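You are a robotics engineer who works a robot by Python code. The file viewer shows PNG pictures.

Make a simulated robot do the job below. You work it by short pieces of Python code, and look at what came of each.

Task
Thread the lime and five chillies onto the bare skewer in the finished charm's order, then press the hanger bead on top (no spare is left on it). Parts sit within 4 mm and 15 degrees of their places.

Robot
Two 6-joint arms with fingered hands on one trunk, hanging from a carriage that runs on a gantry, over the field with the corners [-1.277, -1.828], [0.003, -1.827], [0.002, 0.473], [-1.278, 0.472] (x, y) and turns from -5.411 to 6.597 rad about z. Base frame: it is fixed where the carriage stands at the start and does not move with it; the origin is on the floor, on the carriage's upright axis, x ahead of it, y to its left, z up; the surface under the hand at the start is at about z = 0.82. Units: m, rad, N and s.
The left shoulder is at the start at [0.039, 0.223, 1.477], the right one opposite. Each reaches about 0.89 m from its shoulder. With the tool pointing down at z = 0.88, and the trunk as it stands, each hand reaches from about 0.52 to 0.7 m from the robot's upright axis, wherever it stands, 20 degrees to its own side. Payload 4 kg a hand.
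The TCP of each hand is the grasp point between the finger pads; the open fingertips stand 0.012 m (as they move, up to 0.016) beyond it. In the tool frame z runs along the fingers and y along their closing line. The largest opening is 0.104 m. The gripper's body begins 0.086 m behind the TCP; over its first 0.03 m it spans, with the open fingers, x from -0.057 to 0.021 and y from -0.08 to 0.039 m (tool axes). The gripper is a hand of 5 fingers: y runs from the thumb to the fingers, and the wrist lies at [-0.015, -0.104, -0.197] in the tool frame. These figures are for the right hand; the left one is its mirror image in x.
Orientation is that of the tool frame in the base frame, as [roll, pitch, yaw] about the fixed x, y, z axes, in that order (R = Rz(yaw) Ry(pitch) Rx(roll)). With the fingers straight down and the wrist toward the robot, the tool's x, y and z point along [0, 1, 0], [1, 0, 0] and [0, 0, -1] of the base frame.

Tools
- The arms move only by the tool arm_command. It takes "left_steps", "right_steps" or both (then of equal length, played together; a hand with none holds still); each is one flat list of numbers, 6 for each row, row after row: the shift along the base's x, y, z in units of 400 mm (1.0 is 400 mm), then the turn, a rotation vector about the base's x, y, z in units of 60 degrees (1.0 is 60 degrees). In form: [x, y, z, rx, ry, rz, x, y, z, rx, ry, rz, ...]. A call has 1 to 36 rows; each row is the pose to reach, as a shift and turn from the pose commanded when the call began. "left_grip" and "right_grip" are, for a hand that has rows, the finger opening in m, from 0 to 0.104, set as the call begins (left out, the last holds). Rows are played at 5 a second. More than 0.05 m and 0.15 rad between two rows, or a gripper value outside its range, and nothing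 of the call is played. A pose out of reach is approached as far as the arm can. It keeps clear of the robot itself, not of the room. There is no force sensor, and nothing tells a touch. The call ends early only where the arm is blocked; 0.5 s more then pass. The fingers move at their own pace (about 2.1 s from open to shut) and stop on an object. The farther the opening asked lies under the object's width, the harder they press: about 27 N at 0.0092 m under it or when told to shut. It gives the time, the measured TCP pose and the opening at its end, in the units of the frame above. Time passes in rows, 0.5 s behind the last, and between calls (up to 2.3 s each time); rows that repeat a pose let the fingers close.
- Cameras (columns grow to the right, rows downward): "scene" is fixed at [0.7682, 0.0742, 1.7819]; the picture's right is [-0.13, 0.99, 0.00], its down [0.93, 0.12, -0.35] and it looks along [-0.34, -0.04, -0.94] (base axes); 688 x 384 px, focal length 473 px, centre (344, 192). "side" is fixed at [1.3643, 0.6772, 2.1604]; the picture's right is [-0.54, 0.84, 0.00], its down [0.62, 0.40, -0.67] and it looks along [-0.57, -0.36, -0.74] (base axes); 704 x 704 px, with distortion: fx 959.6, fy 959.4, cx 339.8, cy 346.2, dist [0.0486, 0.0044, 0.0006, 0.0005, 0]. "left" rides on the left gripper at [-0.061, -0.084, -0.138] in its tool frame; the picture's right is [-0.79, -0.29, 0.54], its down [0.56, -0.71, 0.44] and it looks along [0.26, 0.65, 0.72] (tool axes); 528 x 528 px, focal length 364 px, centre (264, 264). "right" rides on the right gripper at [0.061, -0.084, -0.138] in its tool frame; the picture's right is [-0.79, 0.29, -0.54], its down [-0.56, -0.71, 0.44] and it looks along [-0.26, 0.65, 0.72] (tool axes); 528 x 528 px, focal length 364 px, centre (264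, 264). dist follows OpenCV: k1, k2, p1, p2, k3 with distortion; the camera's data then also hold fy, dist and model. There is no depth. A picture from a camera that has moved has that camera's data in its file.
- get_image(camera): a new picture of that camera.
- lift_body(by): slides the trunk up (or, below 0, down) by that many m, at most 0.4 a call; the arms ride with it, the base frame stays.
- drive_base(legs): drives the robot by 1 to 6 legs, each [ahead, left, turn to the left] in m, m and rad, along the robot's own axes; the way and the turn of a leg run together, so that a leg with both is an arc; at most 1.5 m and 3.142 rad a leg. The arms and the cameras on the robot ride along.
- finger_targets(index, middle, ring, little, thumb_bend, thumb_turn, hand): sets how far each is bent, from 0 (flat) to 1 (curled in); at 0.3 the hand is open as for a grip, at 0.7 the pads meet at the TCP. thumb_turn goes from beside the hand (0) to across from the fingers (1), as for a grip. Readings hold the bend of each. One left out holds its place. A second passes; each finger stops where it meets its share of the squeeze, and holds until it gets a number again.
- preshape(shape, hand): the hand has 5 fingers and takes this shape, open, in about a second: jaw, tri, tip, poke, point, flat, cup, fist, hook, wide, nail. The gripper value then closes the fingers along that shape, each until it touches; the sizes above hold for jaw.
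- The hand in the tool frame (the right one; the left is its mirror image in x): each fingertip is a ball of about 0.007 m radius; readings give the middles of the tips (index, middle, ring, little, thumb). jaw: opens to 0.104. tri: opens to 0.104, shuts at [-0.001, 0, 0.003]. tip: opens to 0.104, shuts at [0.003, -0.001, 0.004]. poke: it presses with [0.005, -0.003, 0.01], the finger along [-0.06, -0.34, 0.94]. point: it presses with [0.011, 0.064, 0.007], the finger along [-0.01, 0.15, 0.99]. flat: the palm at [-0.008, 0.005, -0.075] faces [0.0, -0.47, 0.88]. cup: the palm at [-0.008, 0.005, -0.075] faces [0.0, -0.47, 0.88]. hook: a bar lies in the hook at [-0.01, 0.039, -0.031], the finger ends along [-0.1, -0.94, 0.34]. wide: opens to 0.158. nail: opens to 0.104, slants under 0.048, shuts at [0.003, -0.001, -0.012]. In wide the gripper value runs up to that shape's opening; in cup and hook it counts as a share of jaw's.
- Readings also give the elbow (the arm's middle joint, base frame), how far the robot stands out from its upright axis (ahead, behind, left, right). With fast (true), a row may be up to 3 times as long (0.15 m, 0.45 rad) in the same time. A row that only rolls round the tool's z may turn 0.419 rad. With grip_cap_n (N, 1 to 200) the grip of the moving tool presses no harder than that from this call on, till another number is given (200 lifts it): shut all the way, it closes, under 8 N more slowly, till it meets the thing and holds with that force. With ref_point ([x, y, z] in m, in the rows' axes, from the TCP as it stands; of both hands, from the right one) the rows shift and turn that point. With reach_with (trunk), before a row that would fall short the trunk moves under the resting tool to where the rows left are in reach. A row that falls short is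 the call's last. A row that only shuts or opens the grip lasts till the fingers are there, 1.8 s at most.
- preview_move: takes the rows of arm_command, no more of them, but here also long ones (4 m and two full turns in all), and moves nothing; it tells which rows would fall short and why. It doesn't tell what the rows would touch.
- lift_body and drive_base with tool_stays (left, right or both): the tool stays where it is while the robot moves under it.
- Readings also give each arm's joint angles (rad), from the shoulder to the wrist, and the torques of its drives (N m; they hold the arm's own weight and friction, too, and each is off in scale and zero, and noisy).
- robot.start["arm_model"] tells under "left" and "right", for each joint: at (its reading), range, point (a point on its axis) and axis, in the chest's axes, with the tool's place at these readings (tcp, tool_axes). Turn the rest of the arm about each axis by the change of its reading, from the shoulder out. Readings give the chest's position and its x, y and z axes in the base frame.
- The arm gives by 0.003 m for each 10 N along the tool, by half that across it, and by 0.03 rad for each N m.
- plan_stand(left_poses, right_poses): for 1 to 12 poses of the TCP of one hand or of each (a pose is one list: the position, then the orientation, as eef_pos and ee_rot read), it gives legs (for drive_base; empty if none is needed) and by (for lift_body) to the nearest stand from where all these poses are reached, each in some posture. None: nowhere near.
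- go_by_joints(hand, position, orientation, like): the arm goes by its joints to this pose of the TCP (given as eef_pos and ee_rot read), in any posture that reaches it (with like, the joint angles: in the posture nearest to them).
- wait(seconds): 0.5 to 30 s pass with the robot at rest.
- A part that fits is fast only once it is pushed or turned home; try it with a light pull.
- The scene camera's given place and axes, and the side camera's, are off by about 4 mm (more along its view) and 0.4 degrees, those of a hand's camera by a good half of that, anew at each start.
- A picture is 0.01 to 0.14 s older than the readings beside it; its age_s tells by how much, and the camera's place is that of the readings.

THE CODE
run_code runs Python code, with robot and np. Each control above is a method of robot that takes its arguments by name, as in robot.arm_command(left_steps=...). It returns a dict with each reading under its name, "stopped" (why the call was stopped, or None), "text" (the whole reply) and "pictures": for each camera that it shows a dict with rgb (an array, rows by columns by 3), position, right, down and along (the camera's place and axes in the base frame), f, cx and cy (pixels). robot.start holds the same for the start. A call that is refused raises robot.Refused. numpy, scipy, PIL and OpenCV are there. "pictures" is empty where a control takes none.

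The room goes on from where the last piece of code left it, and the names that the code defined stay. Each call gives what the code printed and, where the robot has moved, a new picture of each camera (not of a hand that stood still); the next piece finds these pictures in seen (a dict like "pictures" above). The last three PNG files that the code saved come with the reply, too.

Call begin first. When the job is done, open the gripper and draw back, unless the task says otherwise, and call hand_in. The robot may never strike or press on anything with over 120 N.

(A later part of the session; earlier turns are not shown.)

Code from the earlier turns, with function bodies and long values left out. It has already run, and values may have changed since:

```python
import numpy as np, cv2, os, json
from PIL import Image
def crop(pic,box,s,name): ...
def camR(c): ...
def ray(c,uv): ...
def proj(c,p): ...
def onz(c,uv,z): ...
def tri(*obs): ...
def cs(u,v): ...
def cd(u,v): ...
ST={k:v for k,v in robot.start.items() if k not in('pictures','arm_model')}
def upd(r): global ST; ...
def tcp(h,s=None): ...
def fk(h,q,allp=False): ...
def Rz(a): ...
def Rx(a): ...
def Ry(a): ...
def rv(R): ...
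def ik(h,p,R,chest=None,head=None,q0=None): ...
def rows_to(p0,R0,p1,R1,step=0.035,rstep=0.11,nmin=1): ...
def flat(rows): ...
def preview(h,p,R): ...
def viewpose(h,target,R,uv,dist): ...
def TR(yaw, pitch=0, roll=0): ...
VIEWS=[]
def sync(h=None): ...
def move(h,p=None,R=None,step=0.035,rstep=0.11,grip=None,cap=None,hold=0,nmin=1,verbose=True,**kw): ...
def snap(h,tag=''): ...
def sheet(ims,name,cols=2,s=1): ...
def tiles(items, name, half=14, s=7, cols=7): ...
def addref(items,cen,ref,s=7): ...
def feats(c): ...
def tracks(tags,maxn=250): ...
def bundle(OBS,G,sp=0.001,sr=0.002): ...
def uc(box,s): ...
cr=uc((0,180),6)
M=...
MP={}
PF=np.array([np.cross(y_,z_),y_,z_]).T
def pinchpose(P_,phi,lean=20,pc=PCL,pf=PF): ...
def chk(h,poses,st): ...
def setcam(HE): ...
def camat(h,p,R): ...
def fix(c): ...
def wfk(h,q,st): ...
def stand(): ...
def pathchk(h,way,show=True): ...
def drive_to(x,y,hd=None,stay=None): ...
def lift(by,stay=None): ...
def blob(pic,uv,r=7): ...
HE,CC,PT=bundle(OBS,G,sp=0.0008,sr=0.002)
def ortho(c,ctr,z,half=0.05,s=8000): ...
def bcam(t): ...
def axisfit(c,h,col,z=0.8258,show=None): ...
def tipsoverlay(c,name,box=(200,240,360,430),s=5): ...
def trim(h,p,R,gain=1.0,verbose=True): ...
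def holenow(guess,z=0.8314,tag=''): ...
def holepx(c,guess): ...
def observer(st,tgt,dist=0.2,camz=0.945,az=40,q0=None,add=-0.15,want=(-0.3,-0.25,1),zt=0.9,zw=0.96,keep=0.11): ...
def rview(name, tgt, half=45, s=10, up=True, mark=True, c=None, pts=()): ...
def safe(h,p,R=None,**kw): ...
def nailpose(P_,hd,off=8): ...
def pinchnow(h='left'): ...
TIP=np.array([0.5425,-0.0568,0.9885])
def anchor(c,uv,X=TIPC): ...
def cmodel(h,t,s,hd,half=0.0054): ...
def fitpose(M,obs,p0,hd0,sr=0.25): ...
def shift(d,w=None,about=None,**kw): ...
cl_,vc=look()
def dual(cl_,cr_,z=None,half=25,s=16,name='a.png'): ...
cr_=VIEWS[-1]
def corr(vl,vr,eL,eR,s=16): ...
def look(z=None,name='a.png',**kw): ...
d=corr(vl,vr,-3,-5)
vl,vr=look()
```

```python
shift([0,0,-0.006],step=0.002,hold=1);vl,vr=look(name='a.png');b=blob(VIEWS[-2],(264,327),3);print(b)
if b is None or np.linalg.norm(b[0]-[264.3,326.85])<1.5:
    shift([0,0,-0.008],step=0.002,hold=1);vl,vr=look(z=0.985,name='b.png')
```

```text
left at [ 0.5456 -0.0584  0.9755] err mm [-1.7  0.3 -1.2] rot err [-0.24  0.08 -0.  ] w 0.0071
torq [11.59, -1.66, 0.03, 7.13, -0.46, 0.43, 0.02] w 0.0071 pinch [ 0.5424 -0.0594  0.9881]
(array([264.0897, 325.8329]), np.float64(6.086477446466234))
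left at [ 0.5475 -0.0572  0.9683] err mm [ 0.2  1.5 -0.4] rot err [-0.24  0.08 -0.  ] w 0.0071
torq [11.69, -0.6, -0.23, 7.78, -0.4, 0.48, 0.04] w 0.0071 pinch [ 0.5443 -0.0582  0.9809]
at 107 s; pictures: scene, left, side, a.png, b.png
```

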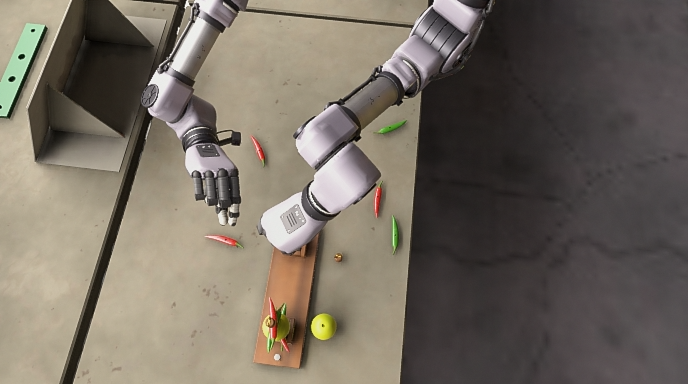

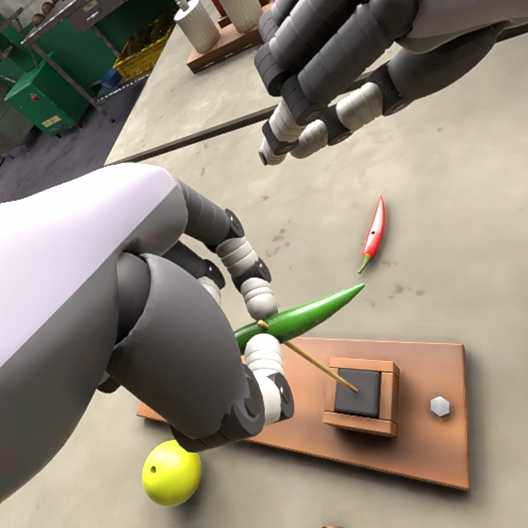

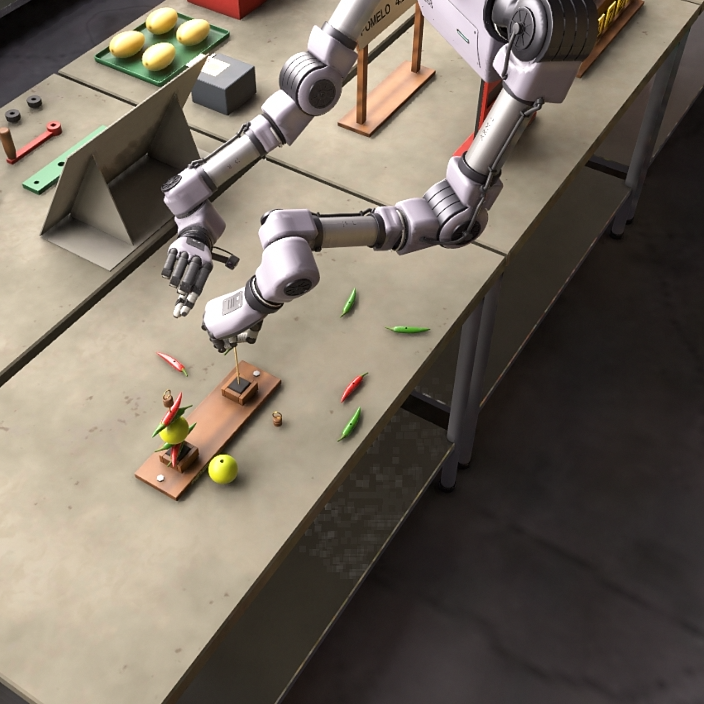

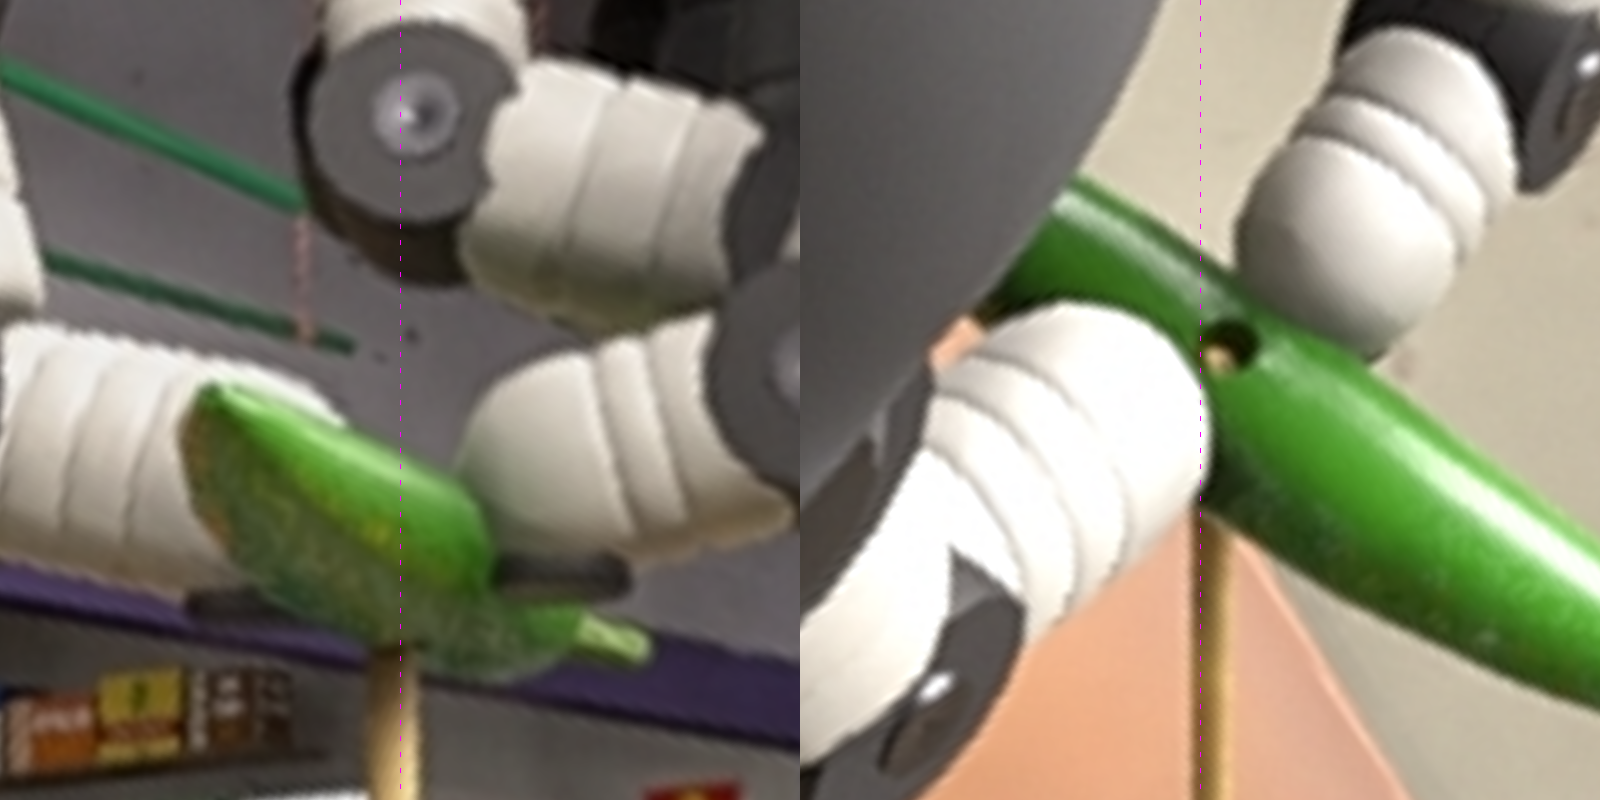

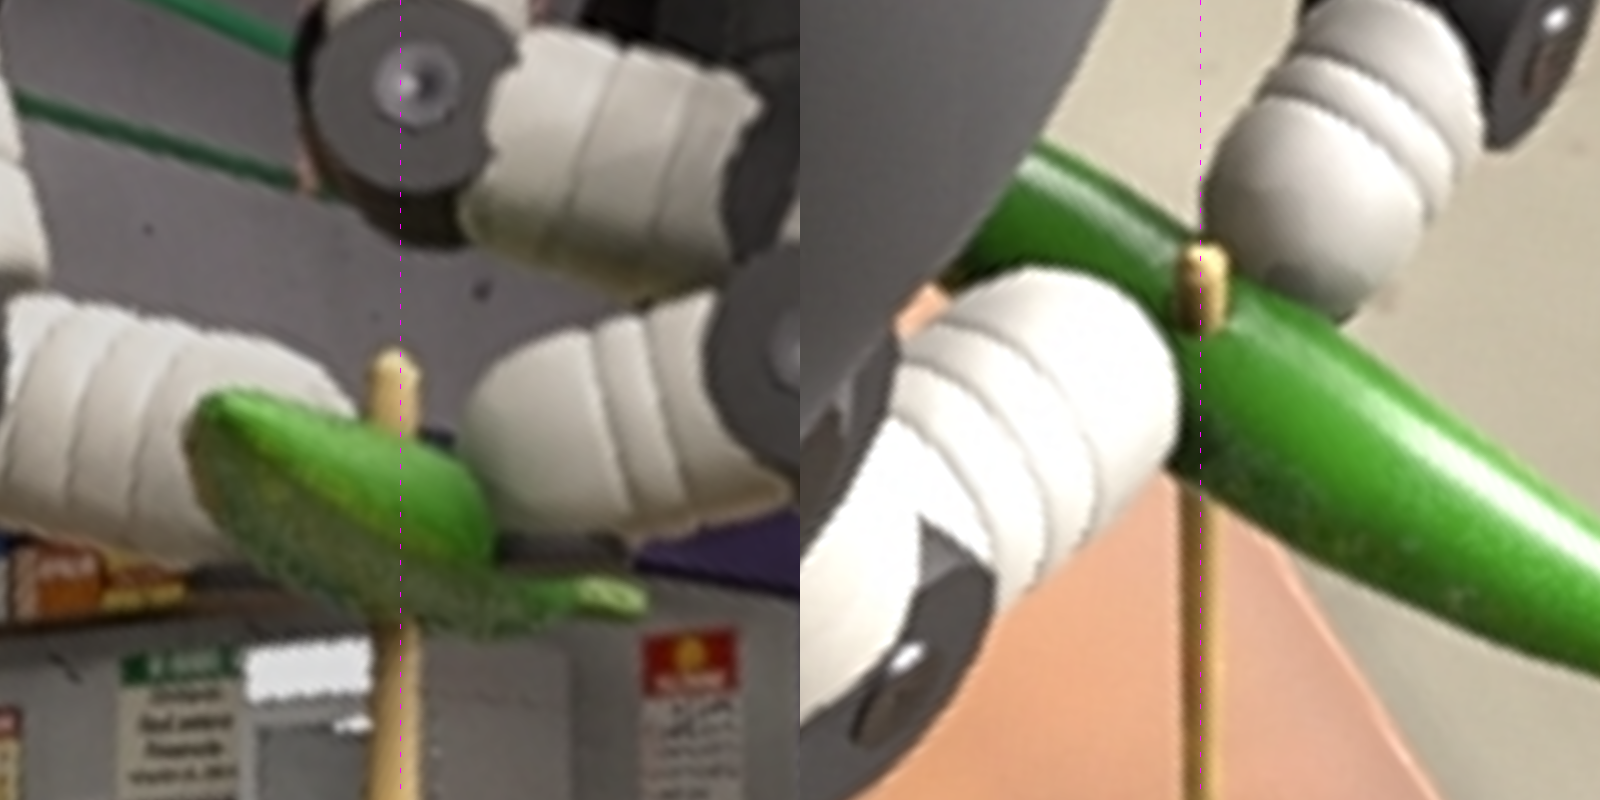

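```python
shift([0,0,-0.030],step=0.004,hold=1);vl,vr=look(z=0.985,half=50,s=8)
```

```text
left at [ 0.549  -0.0578  0.9384] err mm [ 1.7  0.9 -0.3] rot err [-0.24  0.08 -0.  ] w 0.0071
torq [12.17, -0.72, -0.12, 7.46, -0.41, 0.44, 0.1] w 0.0071 pinch [ 0.5458 -0.0588  0.951 ]
at 109 s; pictures: scene, left, side, a.png
```

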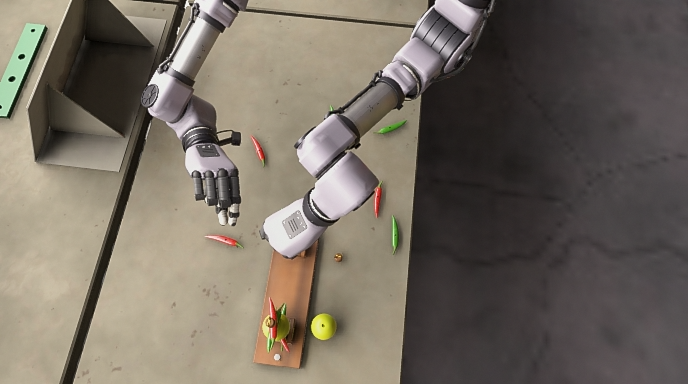

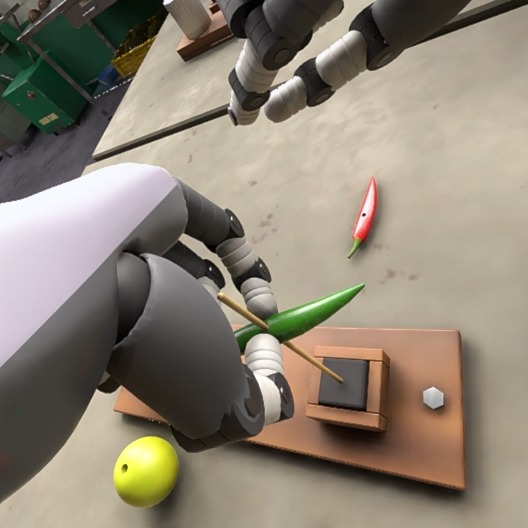

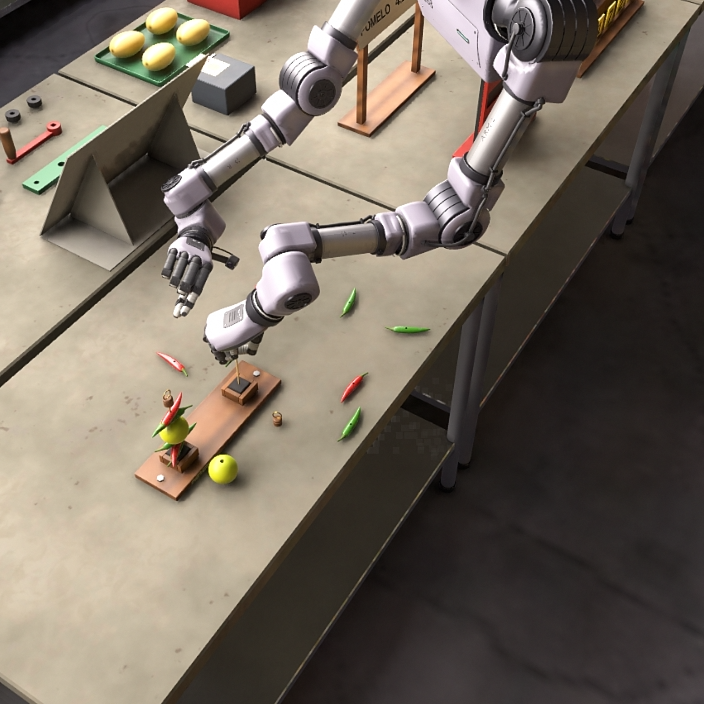

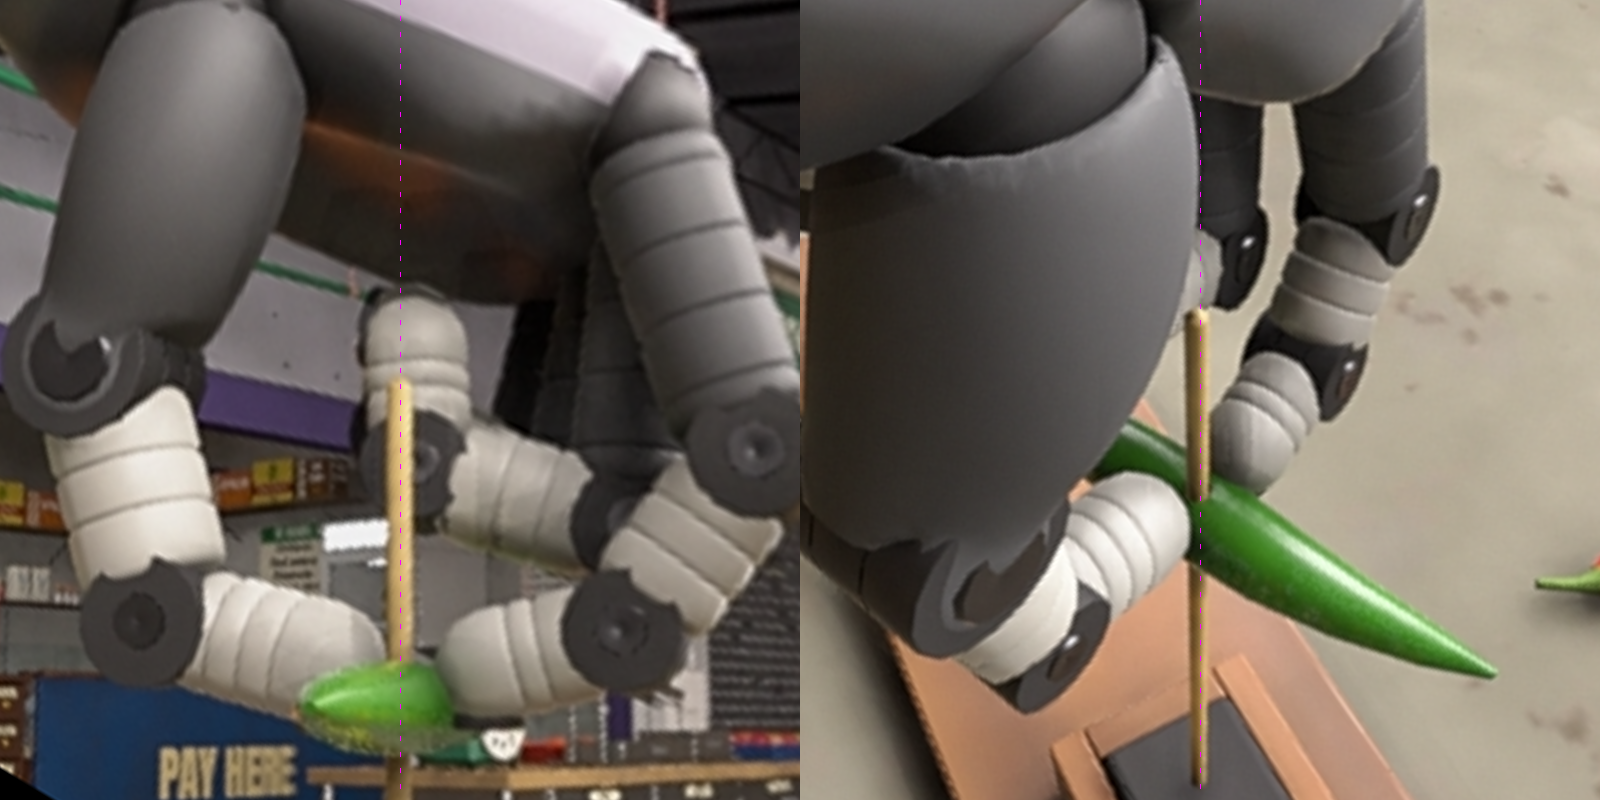

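```python
shift([0,0,-0.010],step=0.004,hold=1)
move('left',grip=0.022,hold=6);vl,vr=look(z=0.93,half=80,s=5)
```

```text
left at [ 0.5469 -0.0581  0.9284] err mm [-0.4  0.6 -0.3] rot err [-0.24  0.08 -0.  ] w 0.0071
left at [ 0.5471 -0.0582  0.9288] err mm [-0.2  0.5  0.1] rot err [-0.24  0.08 -0.  ] w 0.0223
torq [11.37, -1.0, -0.28, 7.46, -0.52, 0.37, 0.12] w 0.0223 pinch [ 0.5439 -0.0592  0.9414]
at 112 s; pictures: scene, left, side, a.png
```

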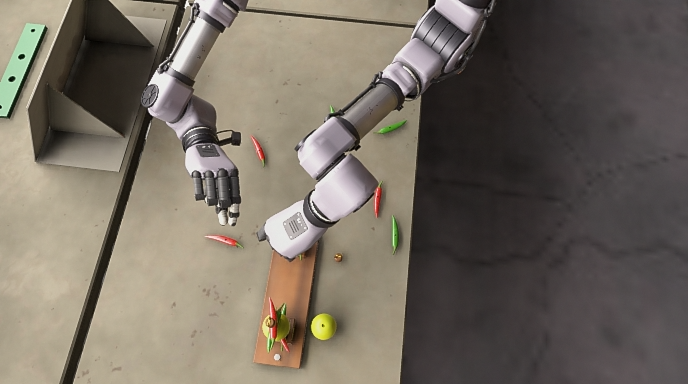

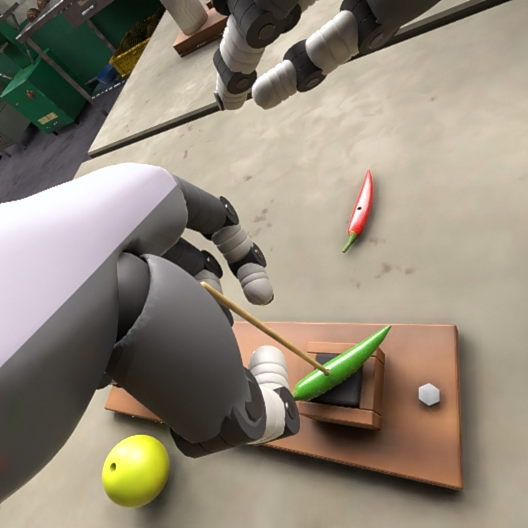

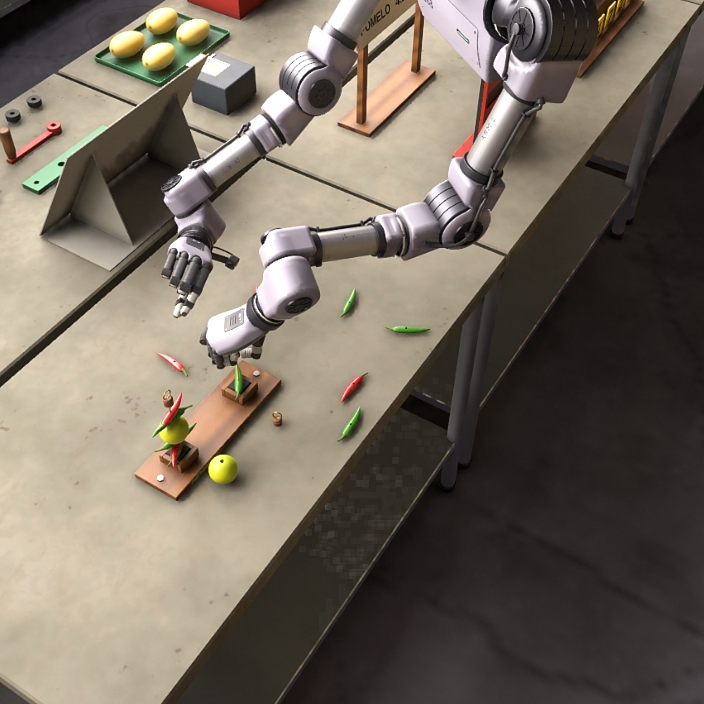

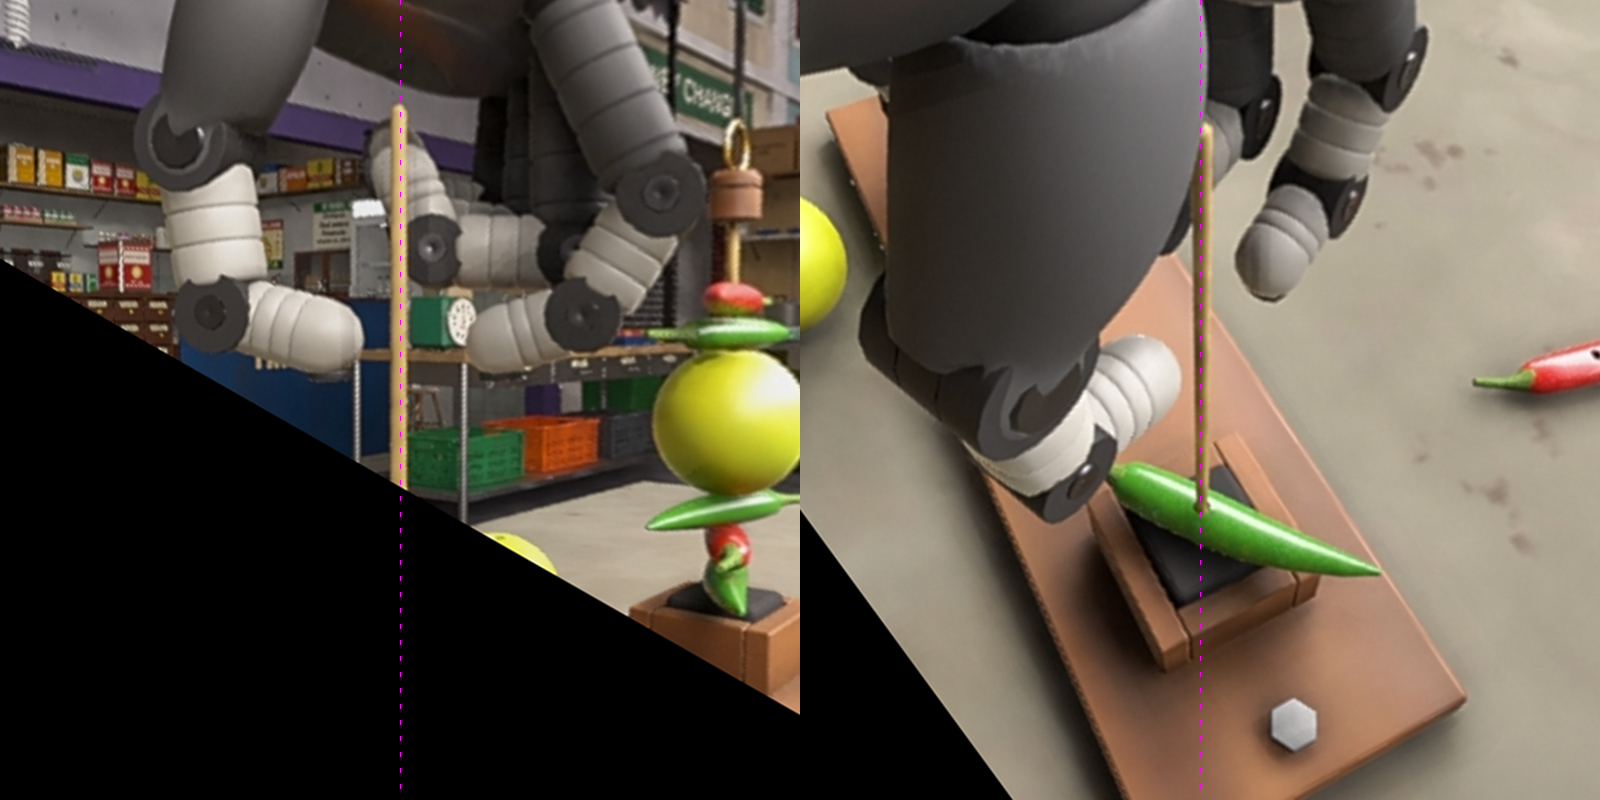

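```python
shift([0,0,0.075],step=0.012)
safe('left',*nailpose([0.53,0.0,1.02],-70))
c=snap('left');cc=fix(c)
def topview(c,z,ctr=None,half=0.06,s=6000,name=None,hds=()):
    ctr=TIP if ctr is None else ctr;o=ortho(c,ctr,z,half,s).copy();n=o.shape[0]
    for hd in hds:
        a=np.array([np.cos(np.radians(hd)),-np.sin(np.radians(hd))])*n/2;cv2.line(o,tuple((n/2-a).astype(int)),tuple((n/2+a).astype(int)),(255,0,255),1)
    if name: Image.fromarray(o).save(name)
    return o
sc=fix(snap('scene'))
sheet([topview(cc,0.863,hds=[21]),topview(sc,0.863,hds=[21])],'a.png')
```

```text
left at [ 0.5467 -0.0579  1.004 ] err mm [-0.6  0.8  0.3] rot err [-0.31 -0.03  0.17] w 0.0223
left at [0.5351 0.0023 1.0079] err mm [1.2 1.  0.3] rot err [-0.37  0.26 -0.1 ] w 0.0223
at 115 s; pictures: scene, left, side, a.png
```

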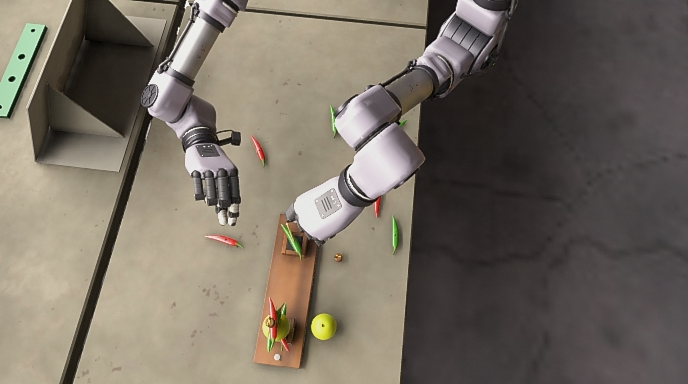

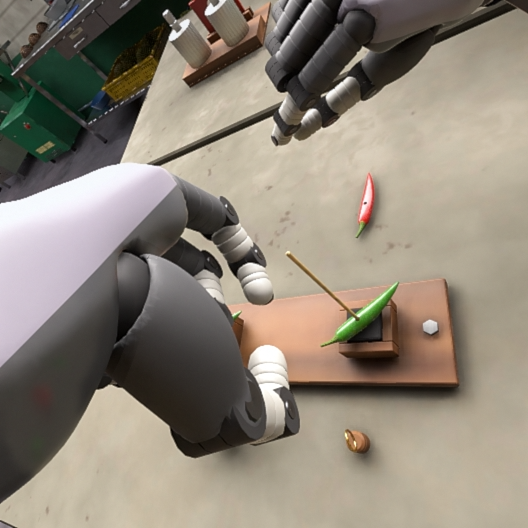

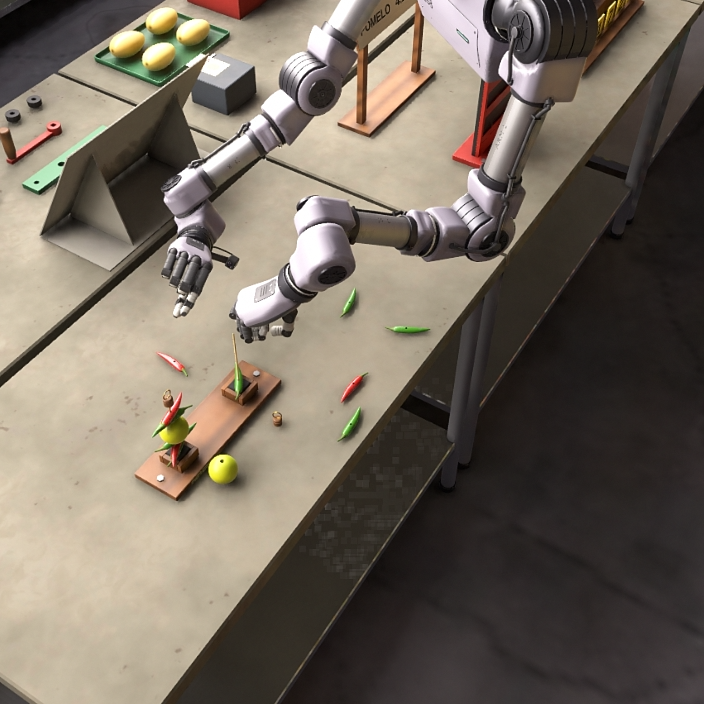

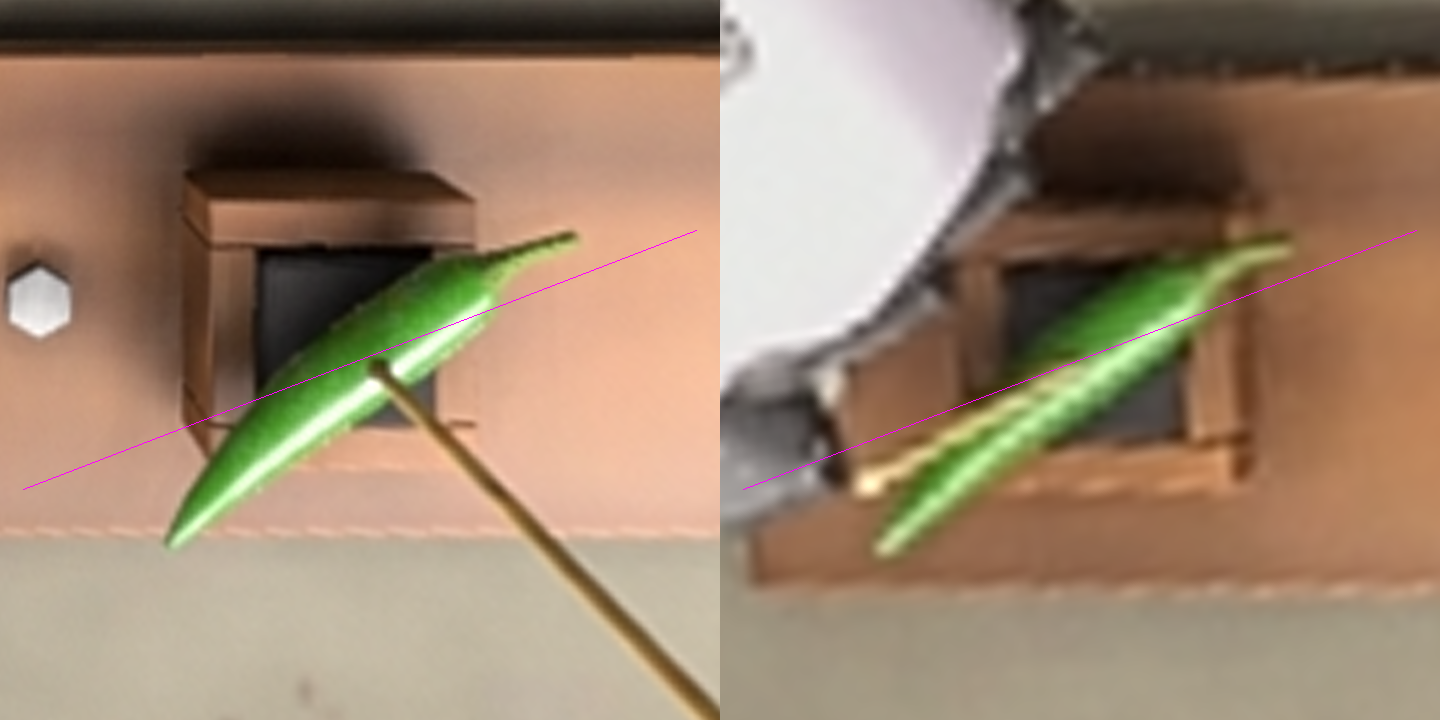

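```python
for n,o in M.items():
    p,e=tri(*[(CC[k],uv) for k,uv in o.items()]);MP[n]=p
MP['1tip']=onz(CC['start'],cr(277,838),MP['1stem'][2])
for i in '12345':
    d=MP[i+'stem']-MP[i+'tip'];print(i,np.degrees(np.arctan2(d[1],d[0])).round(1),np.linalg.norm(d).round(4),MP[i+'stem'],MP[i+'tip'])
upd(robot.preshape(shape='tip',hand='left'));move('left',grip=0.036,hold=4);print(ST['left_fingertips'])
THUMB=np.array([0.0001,-0.0262,0.0026]);INDEX=np.array([-0.0078,0.0245,0.0036])
def tippose(P_,phi,ref,lean=15):
    R=TR(phi,0,-lean)@PF.T;return np.array(P_)-R@ref,R
def around(hd,r,side,z):
    a=np.radians(hd);return np.array([TIP[0]+r*np.cos(a)-side*np.sin(a),TIP[1]+r*np.sin(a)+side*np.cos(a),z])
w0=tippose(around(30,0.022,0.021,1.02),-68,THUMB);w1=tippose(around(30,0.020,0.021,0.93),-68,THUMB)
pathchk('left',[w0,w1,tippose(around(30,0.018,0.021,0.866),-68,THUMB)])
safe('left',*w0);safe('left',*w1,step=0.015);vl,vr=look(z=0.97,half=80,s=5)
```

```text
1 21.4 0.0849 [ 0.7509 -0.0473  0.863 ] [ 0.6719 -0.0783  0.863 ]
2 -153.4 0.0843 [ 0.6747 -0.0705  0.8742] [ 0.75   -0.0328  0.8715]
3 -13.6 0.0856 [ 0.7496 -0.0713  0.8853] [ 0.6664 -0.0513  0.8844]
4 171.4 0.0848 [ 0.6742 -0.0458  0.9418] [ 0.7581 -0.0585  0.943 ]
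5 10.8 0.0864 [ 0.7531 -0.0544  0.9539] [ 0.6683 -0.0706  0.953 ]
left at [0.5352 0.0025 1.008 ] err mm [1.3 1.2 0.4] rot err [-0.37  0.26 -0.1 ] w 0.036
[[-0.0084, 0.0237, 0.0045], [0.0104, -0.0024, -0.0472], [0.0263, -0.0072, -0.055], [0.0422, -0.0104, -0.0613], [0.0, -0.0261, 0.0036]]
left margin 0.42 err 0.0 maxdq 0.13 q [ 0.33  0.03  0.    1.66  0.43 -1.46 -0.18] wrist [0.562 0.069 1.212] elbow [0.278 0.192 1.135]
left margin 0.42 err 0.0 maxdq 0.13 q [ 0.3   0.02  0.    1.42  0.45 -1.22 -0.29] wrist [0.56  0.068 1.122] elbow [0.267 0.196 1.13 ]
left margin 0.42 err 0.0 maxdq 0.13 q [ 0.32  0.02  0.    1.19  0.49 -1.03 -0.4 ] wrist [0.558 0.067 1.058] elbow [0.273 0.19  1.134]
left at [ 0.5671 -0.047   1.0229] err mm [-0.1  1.4  1.3] rot err [0.07 0.2  0.11] w 0.036
left at [ 0.5645 -0.0486  0.9303] err mm [-0.9  0.8 -1.3] rot err [ 0.05  0.04 -0.04] w 0.036
torq [12.81, 0.49, -0.09, 8.01, -0.37, 0.41, 0.06] w 0.036 pinch [ 0.5638 -0.0488  0.9433]
at 121 s; pictures: scene, left, side, a.png
```

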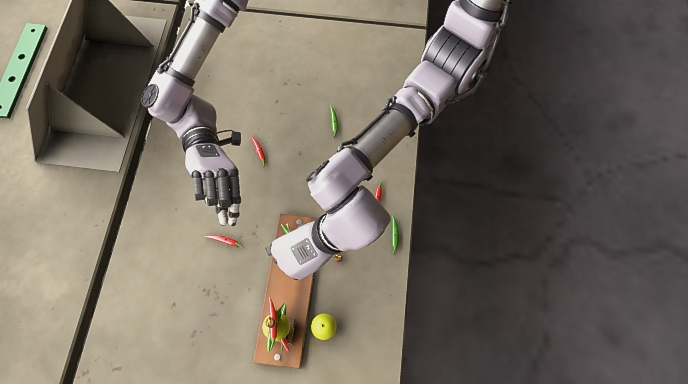

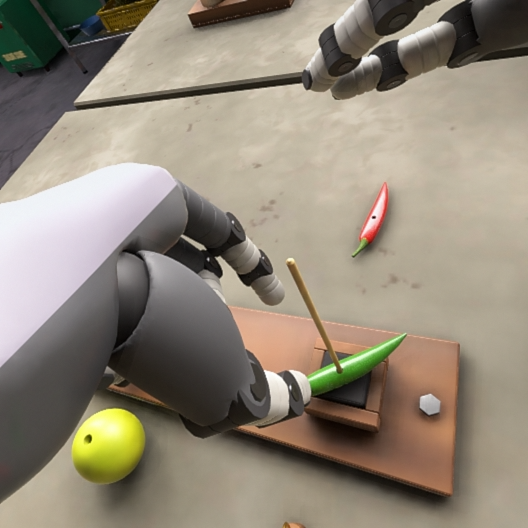

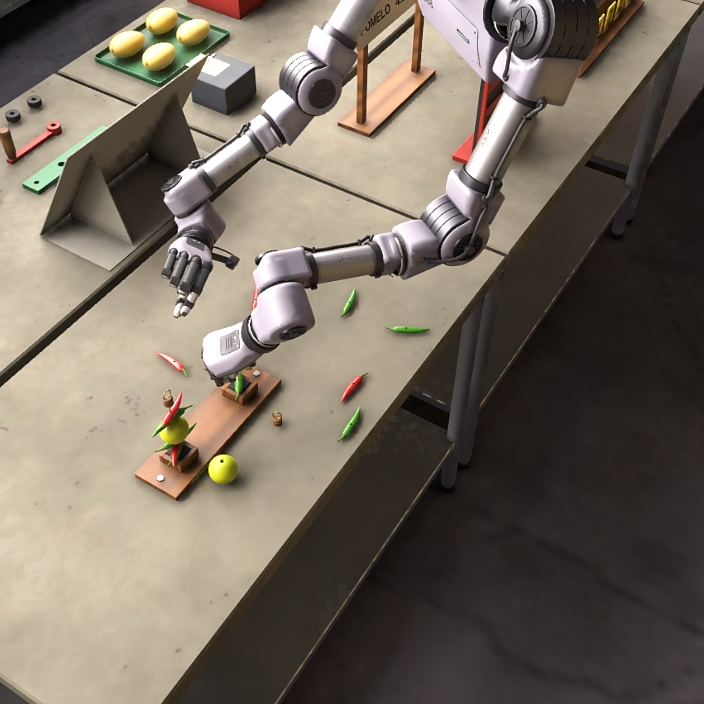

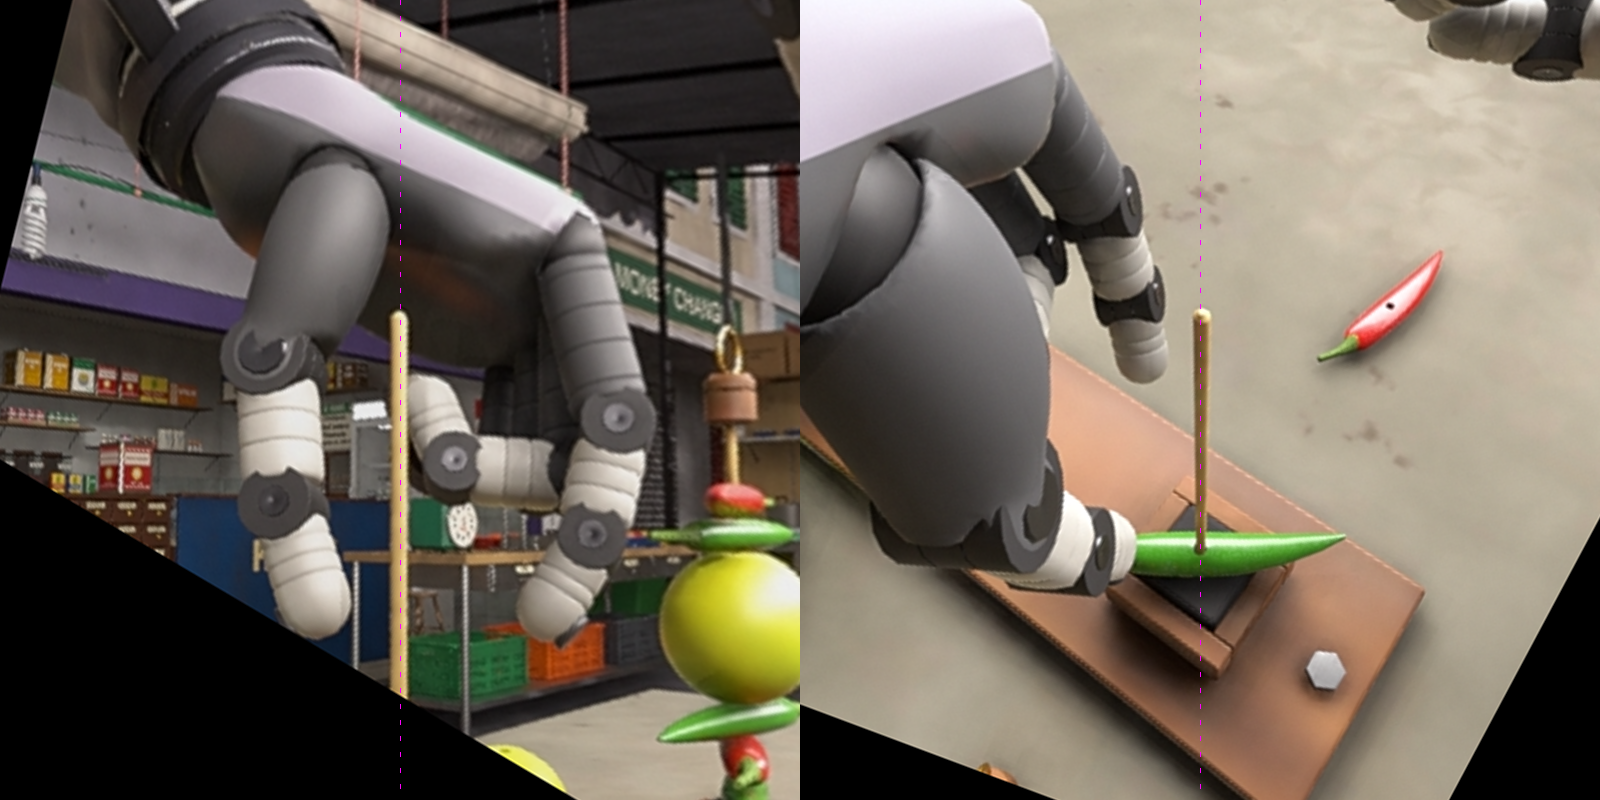

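```python
move('left',*tippose(around(30,0.019,0.021,0.895),-68,THUMB),step=0.01);vl,vr=look(z=0.97,half=80,s=5,name='b.png')
move('left',*tippose(around(30,0.018,0.021,0.867),-68,THUMB),step=0.007);c=snap('left');print(ST['left_joint torques'])
topview(fix(c),0.863,hds=[27.6],name='a.png');
```

```text
left at [ 0.5638 -0.0482  0.8956] err mm [-0.8  1.7 -1. ] rot err [ 0.05  0.04 -0.04] w 0.036
torq [13.89, 1.56, -0.13, 7.25, -0.29, 0.38, 0.06] w 0.036 pinch [ 0.5631 -0.0484  0.9086]
left at [ 0.565  -0.0487  0.868 ] err mm [ 1.3  1.7 -0.6] rot err [-0.03  0.05  0.04] w 0.036
[12.4, 1.77, 0.3, 7.39, -0.28, 0.25, 0.09]
at 124 s; pictures: scene, left, side, b.png, a.png
```

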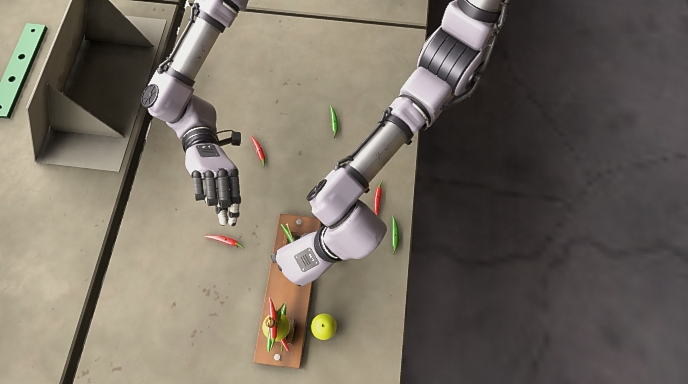

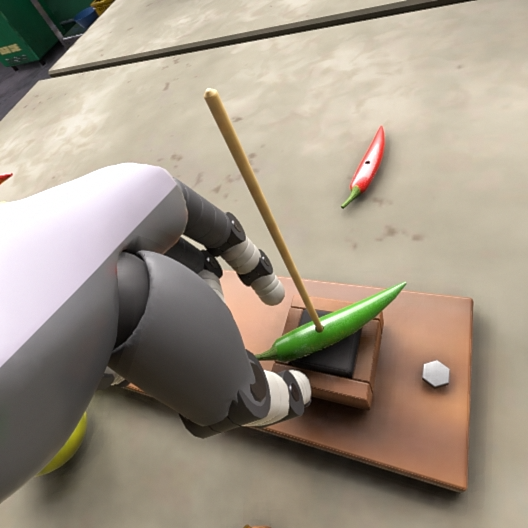

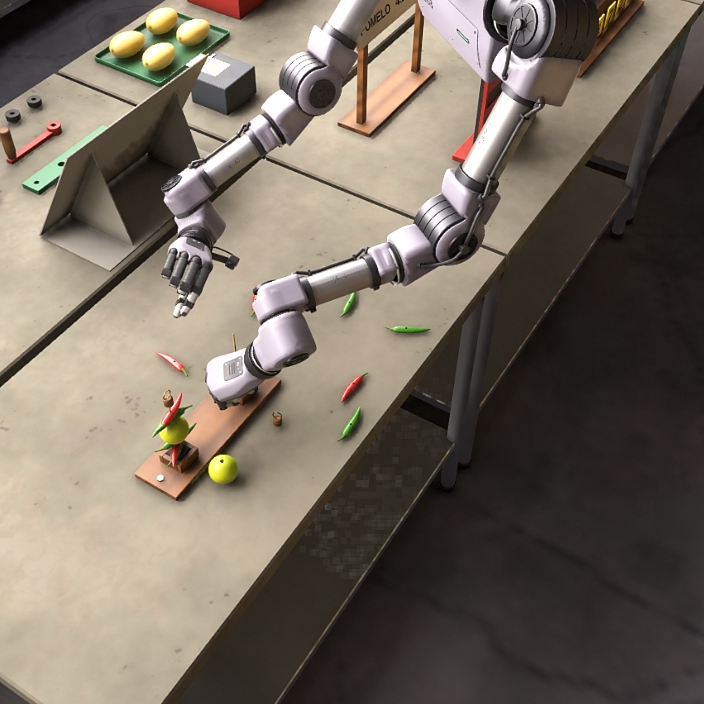

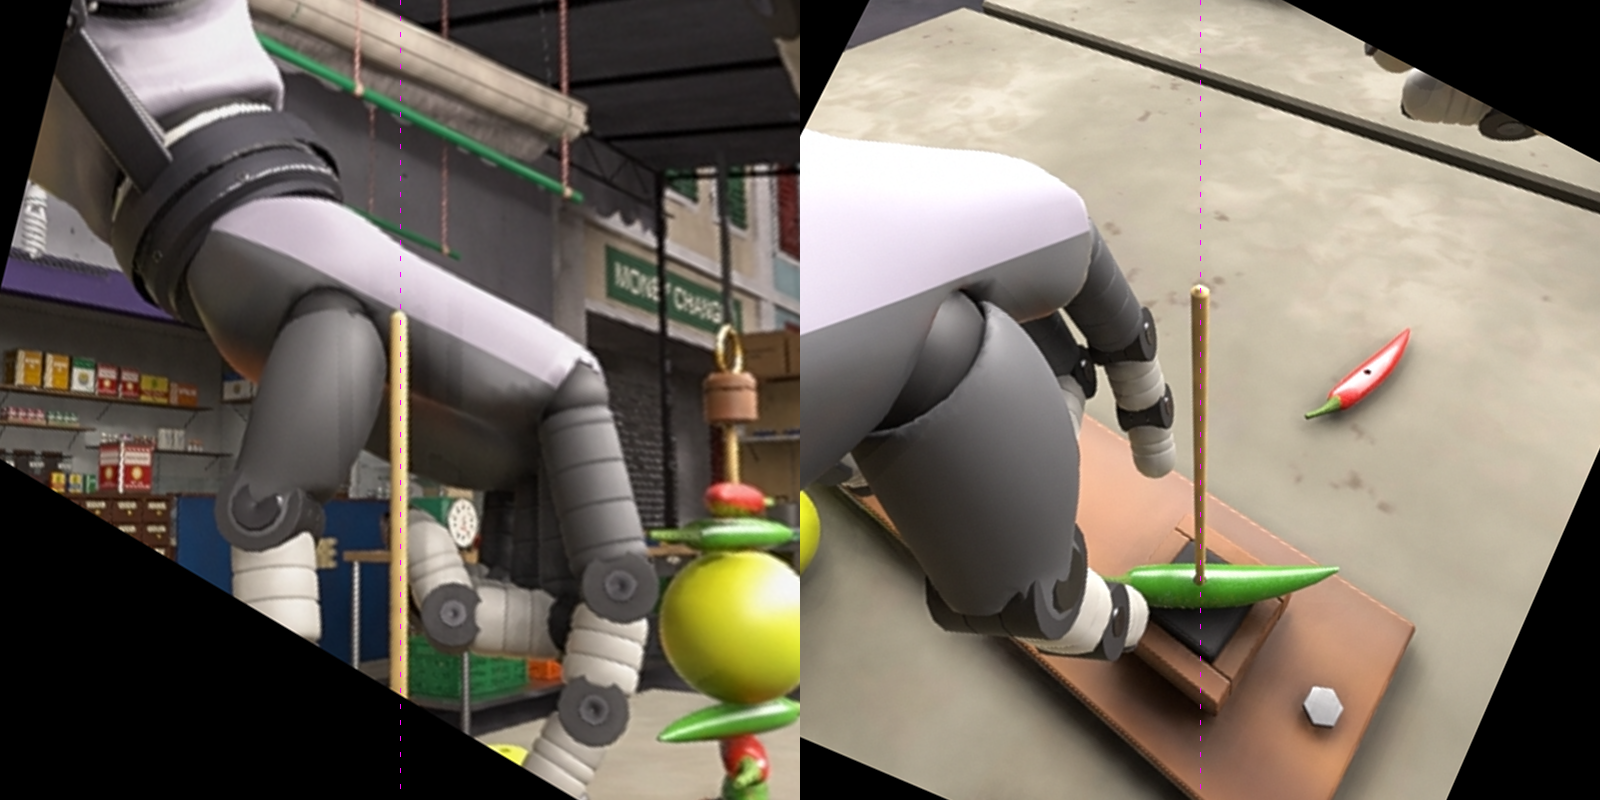

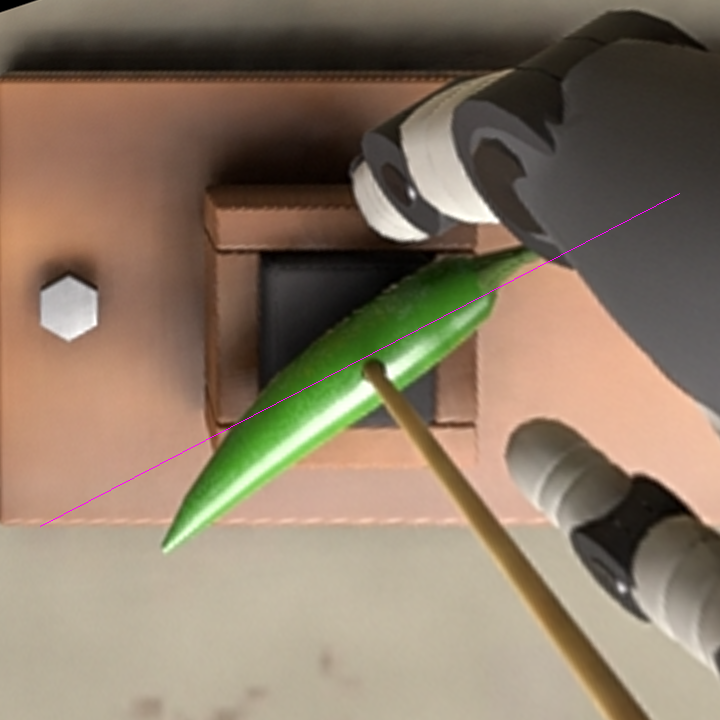

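```python
def tipangle(c,z,col,sector,ctr=None,rmin=0.033):
    s=6000;o=ortho(c,TIP if ctr is None else ctr,z,0.055,s);f=o.astype(int);n=o.shape[0]
    m=((f[...,1]-f[...,0]>12)&(f[...,1]-f[...,2]>25)) if col=='g' else ((f[...,0]-f[...,1]>95)&(f[...,1]-f[...,2]<18))
    jj,ii=np.nonzero(m);x=(ii-n/2)/s;y=-(jj-n/2)/s;r=np.hypot(x,y);a=np.degrees(np.arctan2(y,x));da=(a-sector+180)%360-180
    k=(abs(da)<35)&(r>rmin)
    if k.sum()<20: return None
    rm=np.percentile(r[k],99);k&=r>rm-0.002
    return round(sector+np.median(da[k]),1),round(rm,4)
print(tipangle(fix(c),0.863,'g',215))
dirn=np.array([np.cos(np.radians(-62)),np.sin(np.radians(-62)),0])
shift(dirn*0.005+[0,0,-0.001],step=0.002,verbose=False)
for i in range(8):
    c=snap('left');ta=tipangle(fix(c),0.863,'g',215);print(i,ta,ST['left_joint torques'])
    if ta[0]<210: break
    shift(dirn*0.0012,nmin=2,verbose=False)
topview(fix(c),0.863,hds=[27.6],name='a.png');
```

```text
(np.float64(223.9), np.float64(0.0451))
0 (np.float64(223.6), np.float64(0.0466)) [13.5, 0.77, 0.14, 6.99, -0.31, 0.27, 0.05]
1 (np.float64(223.4), np.float64(0.0449)) [13.51, 0.3, 0.0, 6.77, -0.3, 0.25, 0.1]
2 (np.float64(220.4), np.float64(0.0453)) [13.86, 0.98, -0.38, 7.16, -0.39, 0.2, 0.11]
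3 (np.float64(217.7), np.float64(0.0456)) [13.67, 0.27, -0.15, 7.2, -0.41, 0.21, 0.16]
4 (np.float64(215.7), np.float64(0.0438)) [14.1, 0.49, 0.22, 6.65, -0.41, 0.24, 0.15]
5 (np.float64(210.0), np.float64(0.0459)) [14.05, 0.49, -0.27, 7.27, -0.37, 0.2, 0.14]
6 (np.float64(206.0), np.float64(0.0461)) [13.9, 0.16, -0.2, 7.25, -0.35, 0.2, 0.1]
at 129 s; pictures: scene, left, side, a.png
```

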